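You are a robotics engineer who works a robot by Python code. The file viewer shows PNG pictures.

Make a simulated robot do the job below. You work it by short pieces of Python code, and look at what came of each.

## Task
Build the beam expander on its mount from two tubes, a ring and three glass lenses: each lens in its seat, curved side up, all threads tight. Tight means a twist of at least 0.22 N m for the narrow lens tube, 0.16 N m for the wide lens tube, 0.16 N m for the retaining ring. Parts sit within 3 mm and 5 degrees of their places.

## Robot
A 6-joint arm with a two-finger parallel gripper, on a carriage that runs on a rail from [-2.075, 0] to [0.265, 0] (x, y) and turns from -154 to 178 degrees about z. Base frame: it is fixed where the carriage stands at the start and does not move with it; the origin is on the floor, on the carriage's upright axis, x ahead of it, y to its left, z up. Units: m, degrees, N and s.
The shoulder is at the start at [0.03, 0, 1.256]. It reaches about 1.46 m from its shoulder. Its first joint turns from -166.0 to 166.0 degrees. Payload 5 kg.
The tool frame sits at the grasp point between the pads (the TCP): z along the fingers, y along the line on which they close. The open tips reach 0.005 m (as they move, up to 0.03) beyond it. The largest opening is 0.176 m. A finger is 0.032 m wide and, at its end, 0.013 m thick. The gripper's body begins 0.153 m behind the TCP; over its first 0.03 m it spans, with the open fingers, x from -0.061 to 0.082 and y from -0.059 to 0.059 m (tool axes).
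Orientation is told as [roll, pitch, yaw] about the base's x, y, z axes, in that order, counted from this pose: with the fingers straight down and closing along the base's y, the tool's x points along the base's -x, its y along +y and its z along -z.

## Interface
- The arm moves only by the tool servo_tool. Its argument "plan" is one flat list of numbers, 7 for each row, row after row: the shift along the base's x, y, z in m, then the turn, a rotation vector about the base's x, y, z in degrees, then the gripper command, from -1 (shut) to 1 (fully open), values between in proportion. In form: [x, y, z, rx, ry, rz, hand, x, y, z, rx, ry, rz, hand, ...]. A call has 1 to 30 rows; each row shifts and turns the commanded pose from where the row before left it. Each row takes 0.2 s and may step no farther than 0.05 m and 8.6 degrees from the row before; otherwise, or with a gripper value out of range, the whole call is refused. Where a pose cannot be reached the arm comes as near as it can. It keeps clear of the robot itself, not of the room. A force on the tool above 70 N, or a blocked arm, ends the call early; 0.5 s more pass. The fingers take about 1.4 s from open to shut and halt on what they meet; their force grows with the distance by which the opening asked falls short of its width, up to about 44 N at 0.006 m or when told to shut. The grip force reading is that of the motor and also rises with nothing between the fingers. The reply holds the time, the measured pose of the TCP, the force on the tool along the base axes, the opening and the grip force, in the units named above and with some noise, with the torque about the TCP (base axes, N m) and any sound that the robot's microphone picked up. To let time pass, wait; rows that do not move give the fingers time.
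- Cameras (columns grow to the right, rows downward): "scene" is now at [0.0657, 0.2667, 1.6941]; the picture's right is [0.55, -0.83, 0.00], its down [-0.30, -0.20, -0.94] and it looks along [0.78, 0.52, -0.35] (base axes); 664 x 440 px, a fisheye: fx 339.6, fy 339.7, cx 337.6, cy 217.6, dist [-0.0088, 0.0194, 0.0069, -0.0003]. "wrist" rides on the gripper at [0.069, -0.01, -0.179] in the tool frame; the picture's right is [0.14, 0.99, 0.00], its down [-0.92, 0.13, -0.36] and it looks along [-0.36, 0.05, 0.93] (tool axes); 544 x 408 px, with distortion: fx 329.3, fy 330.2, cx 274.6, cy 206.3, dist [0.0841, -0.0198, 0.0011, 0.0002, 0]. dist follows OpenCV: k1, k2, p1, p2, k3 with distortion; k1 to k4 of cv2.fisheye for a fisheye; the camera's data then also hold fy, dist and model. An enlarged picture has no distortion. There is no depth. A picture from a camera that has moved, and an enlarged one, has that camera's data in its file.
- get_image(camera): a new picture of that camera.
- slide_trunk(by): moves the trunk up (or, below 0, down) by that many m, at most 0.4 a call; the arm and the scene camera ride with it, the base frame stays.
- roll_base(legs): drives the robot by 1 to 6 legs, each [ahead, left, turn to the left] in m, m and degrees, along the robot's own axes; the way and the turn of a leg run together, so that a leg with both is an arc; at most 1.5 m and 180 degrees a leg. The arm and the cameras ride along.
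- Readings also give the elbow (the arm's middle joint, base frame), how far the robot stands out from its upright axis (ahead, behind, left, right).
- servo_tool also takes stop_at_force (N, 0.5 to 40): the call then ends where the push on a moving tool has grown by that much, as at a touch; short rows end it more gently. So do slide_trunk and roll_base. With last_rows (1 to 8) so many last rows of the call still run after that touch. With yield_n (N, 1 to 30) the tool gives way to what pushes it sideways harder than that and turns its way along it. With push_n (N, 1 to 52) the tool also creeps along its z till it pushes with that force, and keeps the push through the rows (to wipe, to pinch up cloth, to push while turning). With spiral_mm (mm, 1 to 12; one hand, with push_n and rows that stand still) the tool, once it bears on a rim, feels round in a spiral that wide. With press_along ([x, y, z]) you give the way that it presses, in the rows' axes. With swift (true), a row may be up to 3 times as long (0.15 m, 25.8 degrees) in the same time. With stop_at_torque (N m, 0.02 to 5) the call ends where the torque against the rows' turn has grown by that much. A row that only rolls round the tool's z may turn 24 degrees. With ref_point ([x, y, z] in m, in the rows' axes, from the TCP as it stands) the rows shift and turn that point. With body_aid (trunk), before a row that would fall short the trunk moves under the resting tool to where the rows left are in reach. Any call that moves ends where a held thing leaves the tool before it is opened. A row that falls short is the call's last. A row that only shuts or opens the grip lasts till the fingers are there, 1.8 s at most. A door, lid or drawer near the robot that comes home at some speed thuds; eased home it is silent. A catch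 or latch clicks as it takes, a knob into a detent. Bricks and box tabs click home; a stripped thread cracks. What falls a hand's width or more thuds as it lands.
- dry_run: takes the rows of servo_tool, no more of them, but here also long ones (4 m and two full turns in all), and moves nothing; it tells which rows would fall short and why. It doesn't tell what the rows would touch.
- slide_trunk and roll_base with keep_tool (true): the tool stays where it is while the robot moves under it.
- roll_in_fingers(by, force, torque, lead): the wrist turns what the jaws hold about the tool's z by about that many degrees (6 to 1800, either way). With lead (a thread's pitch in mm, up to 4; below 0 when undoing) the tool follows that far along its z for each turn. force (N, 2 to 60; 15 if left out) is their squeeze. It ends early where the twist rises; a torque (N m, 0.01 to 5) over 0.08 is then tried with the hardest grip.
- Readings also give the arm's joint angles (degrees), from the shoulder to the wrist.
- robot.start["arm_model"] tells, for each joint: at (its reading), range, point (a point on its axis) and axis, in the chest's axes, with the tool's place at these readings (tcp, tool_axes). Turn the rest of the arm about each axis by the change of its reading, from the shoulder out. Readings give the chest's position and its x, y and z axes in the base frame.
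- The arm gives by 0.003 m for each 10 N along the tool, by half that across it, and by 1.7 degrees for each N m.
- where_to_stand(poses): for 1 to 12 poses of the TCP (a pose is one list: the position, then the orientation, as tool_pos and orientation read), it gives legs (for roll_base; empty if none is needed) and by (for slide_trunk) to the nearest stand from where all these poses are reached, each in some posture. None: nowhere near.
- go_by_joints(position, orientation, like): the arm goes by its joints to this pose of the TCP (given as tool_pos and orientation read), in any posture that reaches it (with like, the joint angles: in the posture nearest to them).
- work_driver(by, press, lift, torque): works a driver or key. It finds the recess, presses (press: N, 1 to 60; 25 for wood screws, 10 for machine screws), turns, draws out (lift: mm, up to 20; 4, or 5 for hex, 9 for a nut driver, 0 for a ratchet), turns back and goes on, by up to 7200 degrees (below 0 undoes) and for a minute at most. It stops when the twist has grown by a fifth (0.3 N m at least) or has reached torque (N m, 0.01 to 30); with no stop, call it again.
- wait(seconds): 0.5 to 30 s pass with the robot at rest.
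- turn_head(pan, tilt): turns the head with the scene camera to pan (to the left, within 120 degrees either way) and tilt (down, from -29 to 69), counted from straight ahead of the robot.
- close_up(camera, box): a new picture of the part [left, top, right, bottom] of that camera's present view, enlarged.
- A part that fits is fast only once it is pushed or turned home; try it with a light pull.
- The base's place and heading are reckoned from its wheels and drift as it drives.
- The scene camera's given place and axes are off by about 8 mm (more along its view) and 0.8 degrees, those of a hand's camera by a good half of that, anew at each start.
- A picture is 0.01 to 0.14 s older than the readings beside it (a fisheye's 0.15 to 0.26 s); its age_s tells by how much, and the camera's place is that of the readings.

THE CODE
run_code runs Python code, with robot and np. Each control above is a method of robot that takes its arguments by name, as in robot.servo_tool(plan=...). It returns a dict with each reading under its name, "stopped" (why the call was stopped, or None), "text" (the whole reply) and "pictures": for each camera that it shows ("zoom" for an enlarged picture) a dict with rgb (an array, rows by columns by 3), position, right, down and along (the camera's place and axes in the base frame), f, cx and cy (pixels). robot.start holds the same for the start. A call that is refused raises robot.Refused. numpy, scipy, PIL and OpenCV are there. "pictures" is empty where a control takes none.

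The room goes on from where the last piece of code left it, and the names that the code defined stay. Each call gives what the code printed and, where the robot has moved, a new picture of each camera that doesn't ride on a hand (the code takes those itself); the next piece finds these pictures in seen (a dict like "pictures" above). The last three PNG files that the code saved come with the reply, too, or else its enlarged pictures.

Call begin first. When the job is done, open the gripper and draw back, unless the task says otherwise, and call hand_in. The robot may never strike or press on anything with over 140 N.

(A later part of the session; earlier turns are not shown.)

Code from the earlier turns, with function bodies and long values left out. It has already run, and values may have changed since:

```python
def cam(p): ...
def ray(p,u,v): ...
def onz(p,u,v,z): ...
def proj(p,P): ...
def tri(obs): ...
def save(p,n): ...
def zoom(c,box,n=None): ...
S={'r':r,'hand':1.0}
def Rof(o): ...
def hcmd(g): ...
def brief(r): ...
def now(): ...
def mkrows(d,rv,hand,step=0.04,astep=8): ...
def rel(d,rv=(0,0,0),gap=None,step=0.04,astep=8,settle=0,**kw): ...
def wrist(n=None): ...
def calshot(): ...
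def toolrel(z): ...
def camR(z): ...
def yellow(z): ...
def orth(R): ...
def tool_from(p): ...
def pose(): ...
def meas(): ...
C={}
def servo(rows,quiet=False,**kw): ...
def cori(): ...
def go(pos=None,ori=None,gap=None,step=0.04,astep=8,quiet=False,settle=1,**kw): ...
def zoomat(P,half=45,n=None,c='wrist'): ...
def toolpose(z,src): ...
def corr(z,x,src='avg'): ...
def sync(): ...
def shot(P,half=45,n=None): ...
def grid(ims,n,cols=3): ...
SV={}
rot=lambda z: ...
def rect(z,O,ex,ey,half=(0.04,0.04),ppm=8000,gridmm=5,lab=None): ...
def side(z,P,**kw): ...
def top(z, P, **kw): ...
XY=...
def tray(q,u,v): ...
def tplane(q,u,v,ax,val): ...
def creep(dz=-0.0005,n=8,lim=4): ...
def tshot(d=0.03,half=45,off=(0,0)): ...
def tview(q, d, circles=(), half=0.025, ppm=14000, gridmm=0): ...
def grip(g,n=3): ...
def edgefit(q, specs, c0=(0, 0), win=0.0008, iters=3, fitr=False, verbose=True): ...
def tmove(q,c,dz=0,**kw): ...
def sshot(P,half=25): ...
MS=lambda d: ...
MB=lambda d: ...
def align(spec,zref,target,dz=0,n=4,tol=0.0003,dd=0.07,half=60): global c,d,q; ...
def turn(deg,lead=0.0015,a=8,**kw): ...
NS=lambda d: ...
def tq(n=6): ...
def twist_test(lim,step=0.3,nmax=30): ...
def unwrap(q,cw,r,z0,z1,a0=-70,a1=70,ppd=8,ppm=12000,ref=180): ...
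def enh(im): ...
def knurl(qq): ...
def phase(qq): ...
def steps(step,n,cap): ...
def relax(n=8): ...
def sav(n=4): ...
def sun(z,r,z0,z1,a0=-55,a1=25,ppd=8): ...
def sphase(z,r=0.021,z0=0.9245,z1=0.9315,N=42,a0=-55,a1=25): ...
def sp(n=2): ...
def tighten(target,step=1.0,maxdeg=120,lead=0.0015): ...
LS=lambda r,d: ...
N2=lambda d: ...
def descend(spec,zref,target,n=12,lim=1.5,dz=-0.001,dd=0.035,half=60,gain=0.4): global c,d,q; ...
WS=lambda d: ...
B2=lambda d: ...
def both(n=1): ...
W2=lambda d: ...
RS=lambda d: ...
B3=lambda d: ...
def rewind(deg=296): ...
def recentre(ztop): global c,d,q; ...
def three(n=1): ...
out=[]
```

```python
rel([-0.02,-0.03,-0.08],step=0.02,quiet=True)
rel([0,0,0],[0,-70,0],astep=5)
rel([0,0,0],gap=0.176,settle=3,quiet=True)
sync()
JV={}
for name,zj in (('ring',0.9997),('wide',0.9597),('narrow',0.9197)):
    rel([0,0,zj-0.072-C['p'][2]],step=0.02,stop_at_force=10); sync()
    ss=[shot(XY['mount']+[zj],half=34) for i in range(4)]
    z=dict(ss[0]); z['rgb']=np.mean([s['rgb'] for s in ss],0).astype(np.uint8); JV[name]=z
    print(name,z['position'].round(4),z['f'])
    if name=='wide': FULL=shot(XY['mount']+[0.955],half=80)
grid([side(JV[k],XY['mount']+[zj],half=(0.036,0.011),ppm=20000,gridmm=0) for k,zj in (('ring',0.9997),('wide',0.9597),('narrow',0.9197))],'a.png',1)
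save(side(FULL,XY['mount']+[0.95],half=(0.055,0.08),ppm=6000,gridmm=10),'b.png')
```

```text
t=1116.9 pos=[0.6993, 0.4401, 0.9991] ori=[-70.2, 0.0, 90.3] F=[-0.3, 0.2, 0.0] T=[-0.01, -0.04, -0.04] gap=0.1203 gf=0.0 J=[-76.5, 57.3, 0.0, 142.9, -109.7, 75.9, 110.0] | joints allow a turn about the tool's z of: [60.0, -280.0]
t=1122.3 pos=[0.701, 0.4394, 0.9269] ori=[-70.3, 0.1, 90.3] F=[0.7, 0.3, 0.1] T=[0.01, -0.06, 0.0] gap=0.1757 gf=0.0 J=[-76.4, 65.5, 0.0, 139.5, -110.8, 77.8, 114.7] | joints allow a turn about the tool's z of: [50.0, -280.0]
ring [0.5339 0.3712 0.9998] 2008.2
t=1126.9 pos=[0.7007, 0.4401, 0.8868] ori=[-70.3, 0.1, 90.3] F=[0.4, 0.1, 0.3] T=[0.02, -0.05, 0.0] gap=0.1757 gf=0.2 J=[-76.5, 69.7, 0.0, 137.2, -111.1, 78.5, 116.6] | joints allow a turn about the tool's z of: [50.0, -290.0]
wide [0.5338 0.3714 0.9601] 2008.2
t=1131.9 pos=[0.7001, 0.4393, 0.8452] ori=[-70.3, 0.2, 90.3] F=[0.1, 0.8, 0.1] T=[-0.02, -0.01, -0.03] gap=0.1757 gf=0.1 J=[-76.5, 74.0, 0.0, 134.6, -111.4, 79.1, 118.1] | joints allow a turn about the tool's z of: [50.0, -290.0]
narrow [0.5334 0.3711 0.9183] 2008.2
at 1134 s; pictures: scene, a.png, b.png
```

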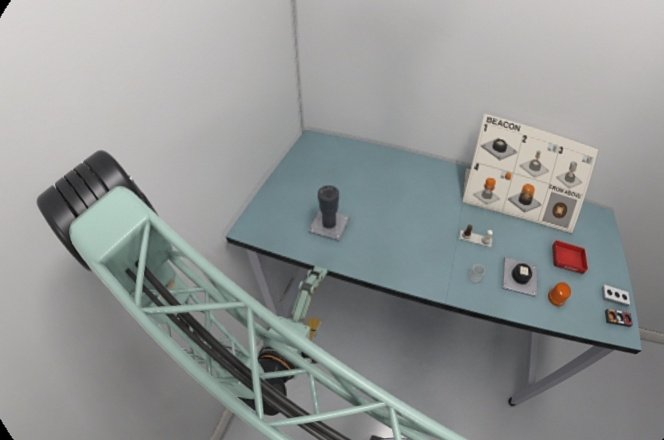

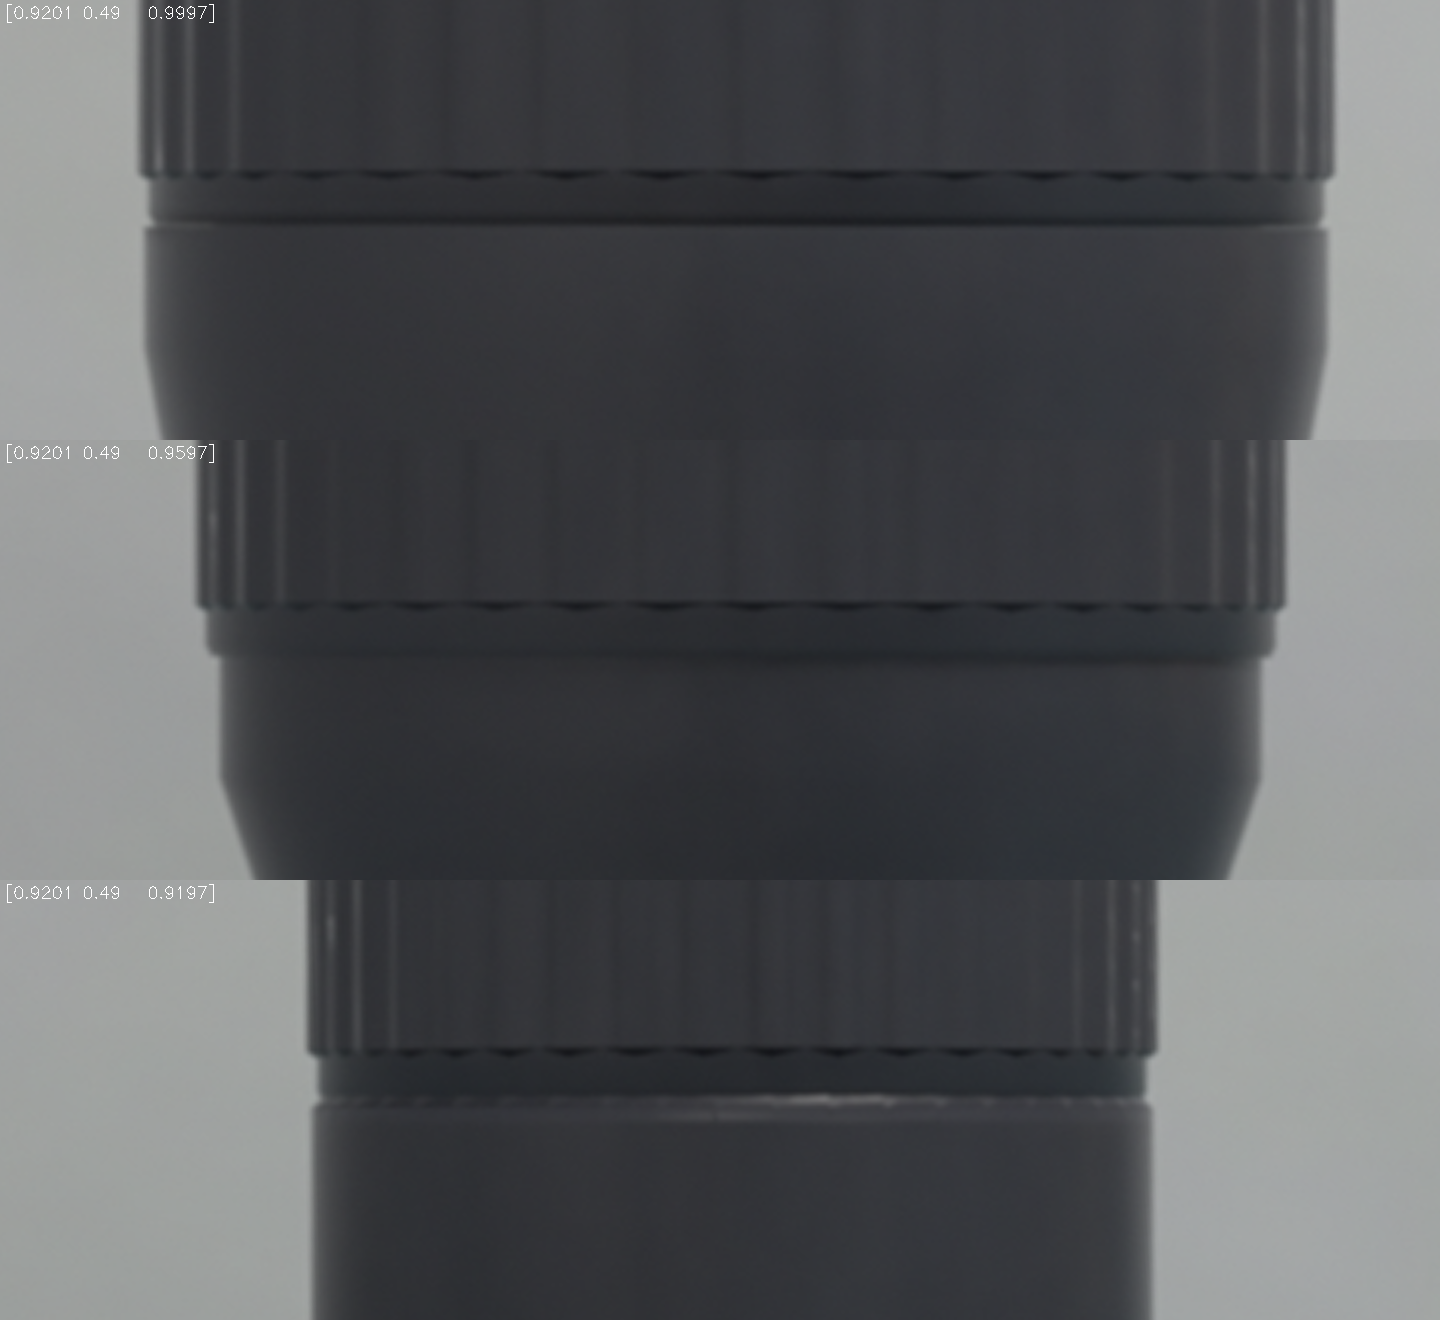

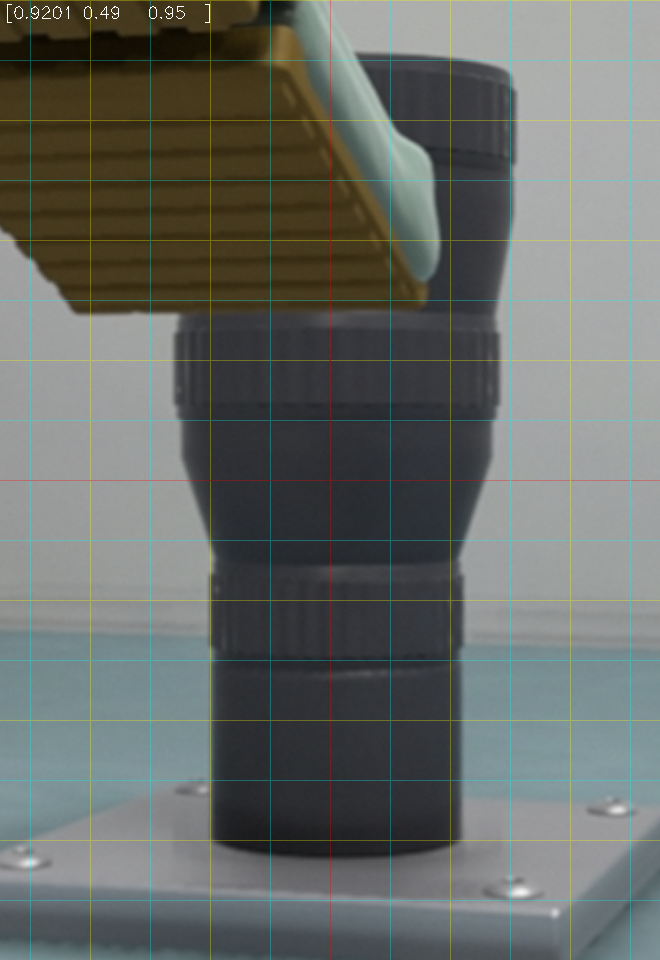

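```python
def gam(im): return np.clip((im/255.)**0.6*380-70,0,255).astype(np.uint8)
a=gam(side(SV['mount'],XY['mount']+[0.908],half=(0.026,0.022),ppm=15000,gridmm=0))
b=gam(side(JV['narrow'],XY['mount']+[0.908],half=(0.026,0.022),ppm=15000,gridmm=0))
grid([a,b],'a.png',2)
print(SV['mount']['position'],JV['narrow']['position'])
# vertical profiles on the near surface of the cylinder (r=21 mm)
import matplotlib
matplotlib.use('Agg'); import matplotlib.pyplot as plt
fig,ax=plt.subplots(2,1,figsize=(13,8))
for z,l in ((SV['mount'],'bare'),(JV['narrow'],'built')):
    dv=z['position'][:2]-np.array(XY['mount']); ref=np.degrees(np.arctan2(dv[1],dv[0]))
    zz=dict(z); zz['rgb']=z['rgb'].astype(np.float32)
    im=unwrap(zz,XY['mount'],0.021,0.885,0.926,-15,25,ppd=2,ppm=40000,ref=ref).mean(2).mean(1)
    h=np.arange(0.926,0.885,-1/40000)[:len(im)]
    ax[0].plot(h*1000,im,label=l); ax[1].plot(h*1000,im,label=l)
ax[0].set_xlim(886,894); ax[1].set_xlim(916,924); ax[0].legend(); ax[0].grid(); ax[1].grid(); ax[1].set_ylim(20,130); fig.savefig('b.png',dpi=80)
```

```text
[0.53396262 0.34035749 0.93214467] [0.5333574  0.37111385 0.91827647]
Traceback (most recent call last):
  File "code92", line 8, in <module>
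    import matplotlib
ModuleNotFoundError: No module named 'matplotlib'
at 1134 s; pictures: a.png
```

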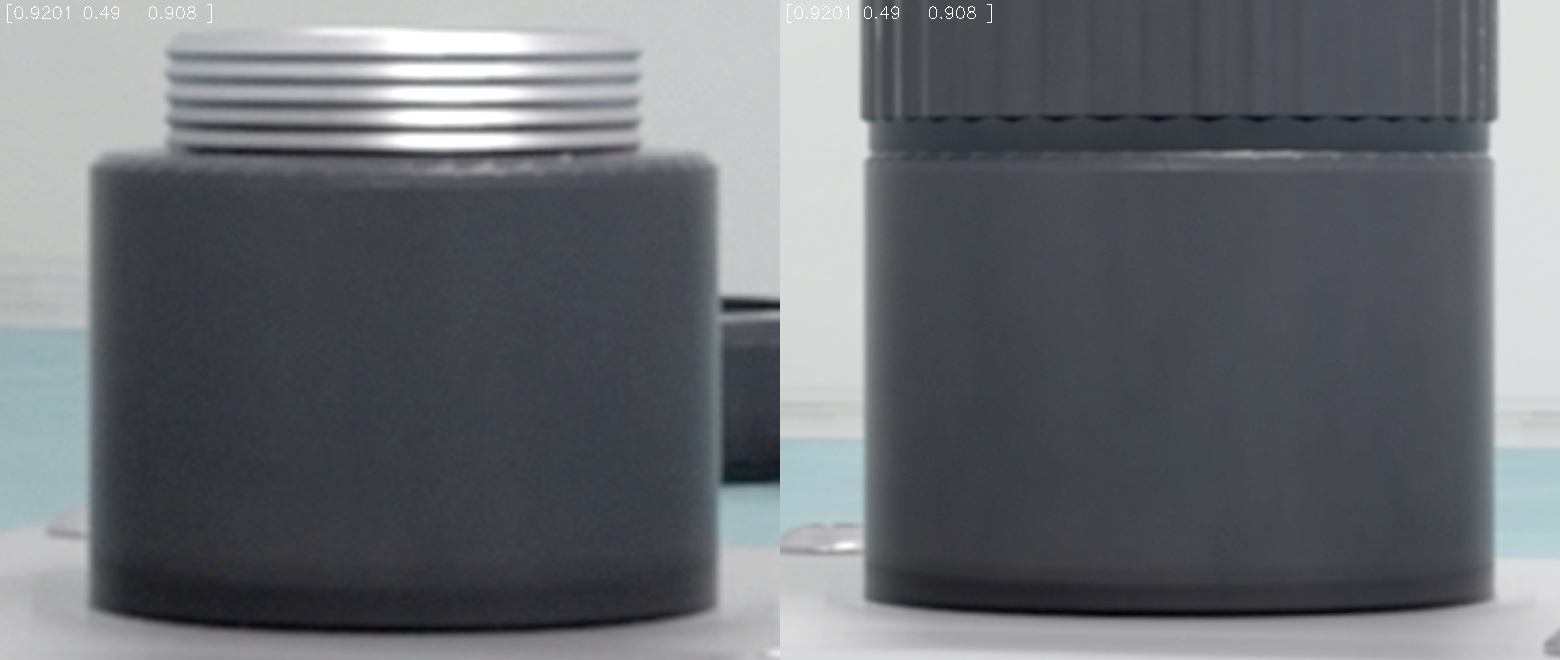

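```python
rel([0,0,0],gap=0.12,settle=3,quiet=True)
rel([0,0,1.0-C['p'][2]],step=0.025)
rel([0,0,0],[0,70,0],astep=5)
sync(); go([0.74,0.44,1.10],[0,0,0],quiet=True)
go([0.93,0.49,1.11],[0,0,0],quiet=True); sync()
q=shot(XY['mount']+[1.0167],half=55)
a=top(q,XY['mount']+[1.0167],half=(0.036,0.036),ppm=9200,gridmm=0)
go([0.70,0.20,1.2],[0,0,0],quiet=True)
go([0.78,-0.26,1.25],[0,0,0],gap=0.176)
print(three(3))
b=sshot([0.92,0.49,0.96],28)
grid([a,b],'a.png',2)
zoom('scene',[440,100,650,340],'b.png')
```

```text
t=1137.9 pos=[0.6994, 0.4391, 1.001] ori=[-69.9, 0.1, 90.0] F=[1.2, -0.5, -0.3] T=[0.03, -0.04, 0.01] gap=0.1198 gf=0.1 J=[-76.4, 56.8, 0.0, 143.0, -109.6, 75.5, 109.7] | joints allow a turn about the tool's z of: [60.0, -280.0]
t=1141.7 pos=[0.6978, 0.4399, 1.0034] ori=[-0.3, 0.1, 89.9] F=[-0.3, -0.4, -0.1] T=[0.01, -0.07, 0.0] gap=0.1198 gf=0.1 J=[-46.6, 34.7, 0.0, 125.9, -1.0, 19.1, -42.4] | joints allow a turn about the tool's z of: [210.0, -130.0]
t=1153.4 pos=[0.7813, -0.2608, 1.2504] ori=[-0.2, 0.2, -0.1] F=[-0.4, 0.4, 0.5] T=[-0.05, 0.04, 0.0] gap=0.1762 gf=0.0 J=[27.4, 13.4, 0.0, 120.4, -0.3, 46.3, -27.1] | joints allow a turn about the tool's z of: [200.0, -140.0]
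   cmd [ 0.78 -0.26  1.25] [-0.  0.  0.]
[2.95, -0.83, -0.19]
at 1153 s; pictures: scene, a.png, b.png
```

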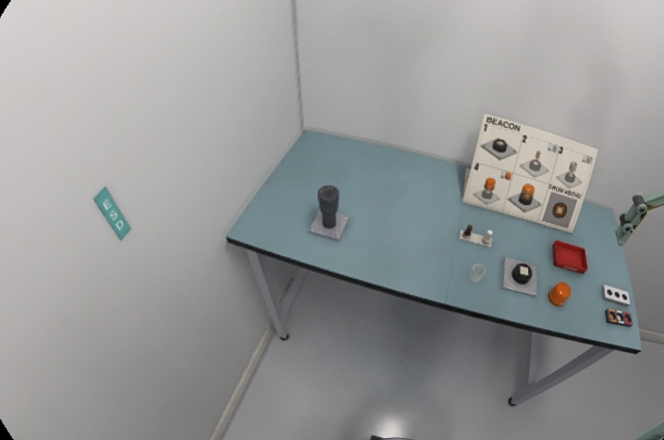

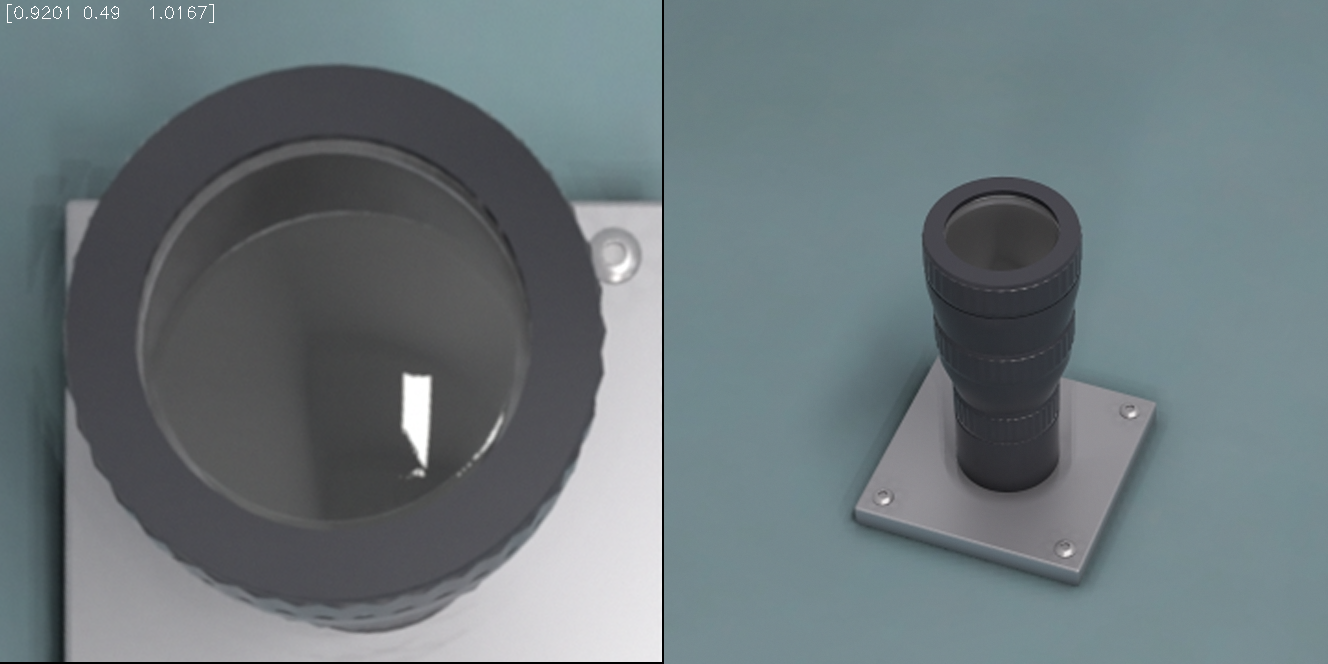

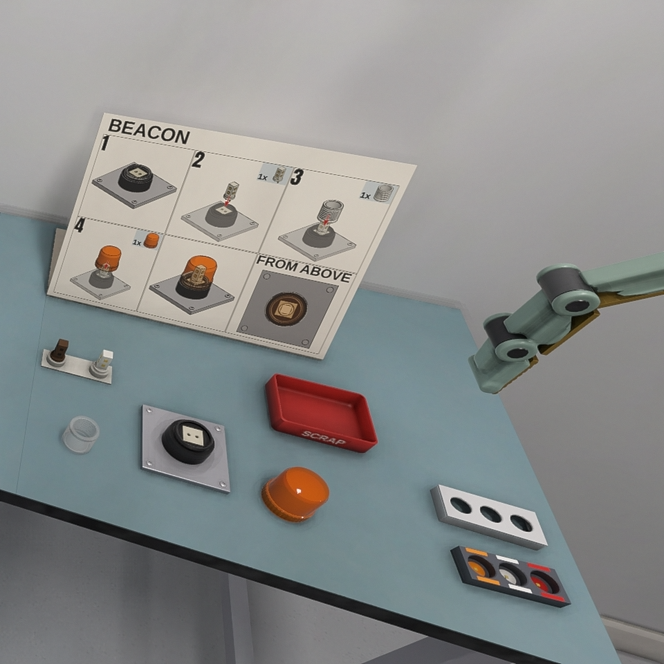

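Request:
hand_in()

```text
Handed in.
```

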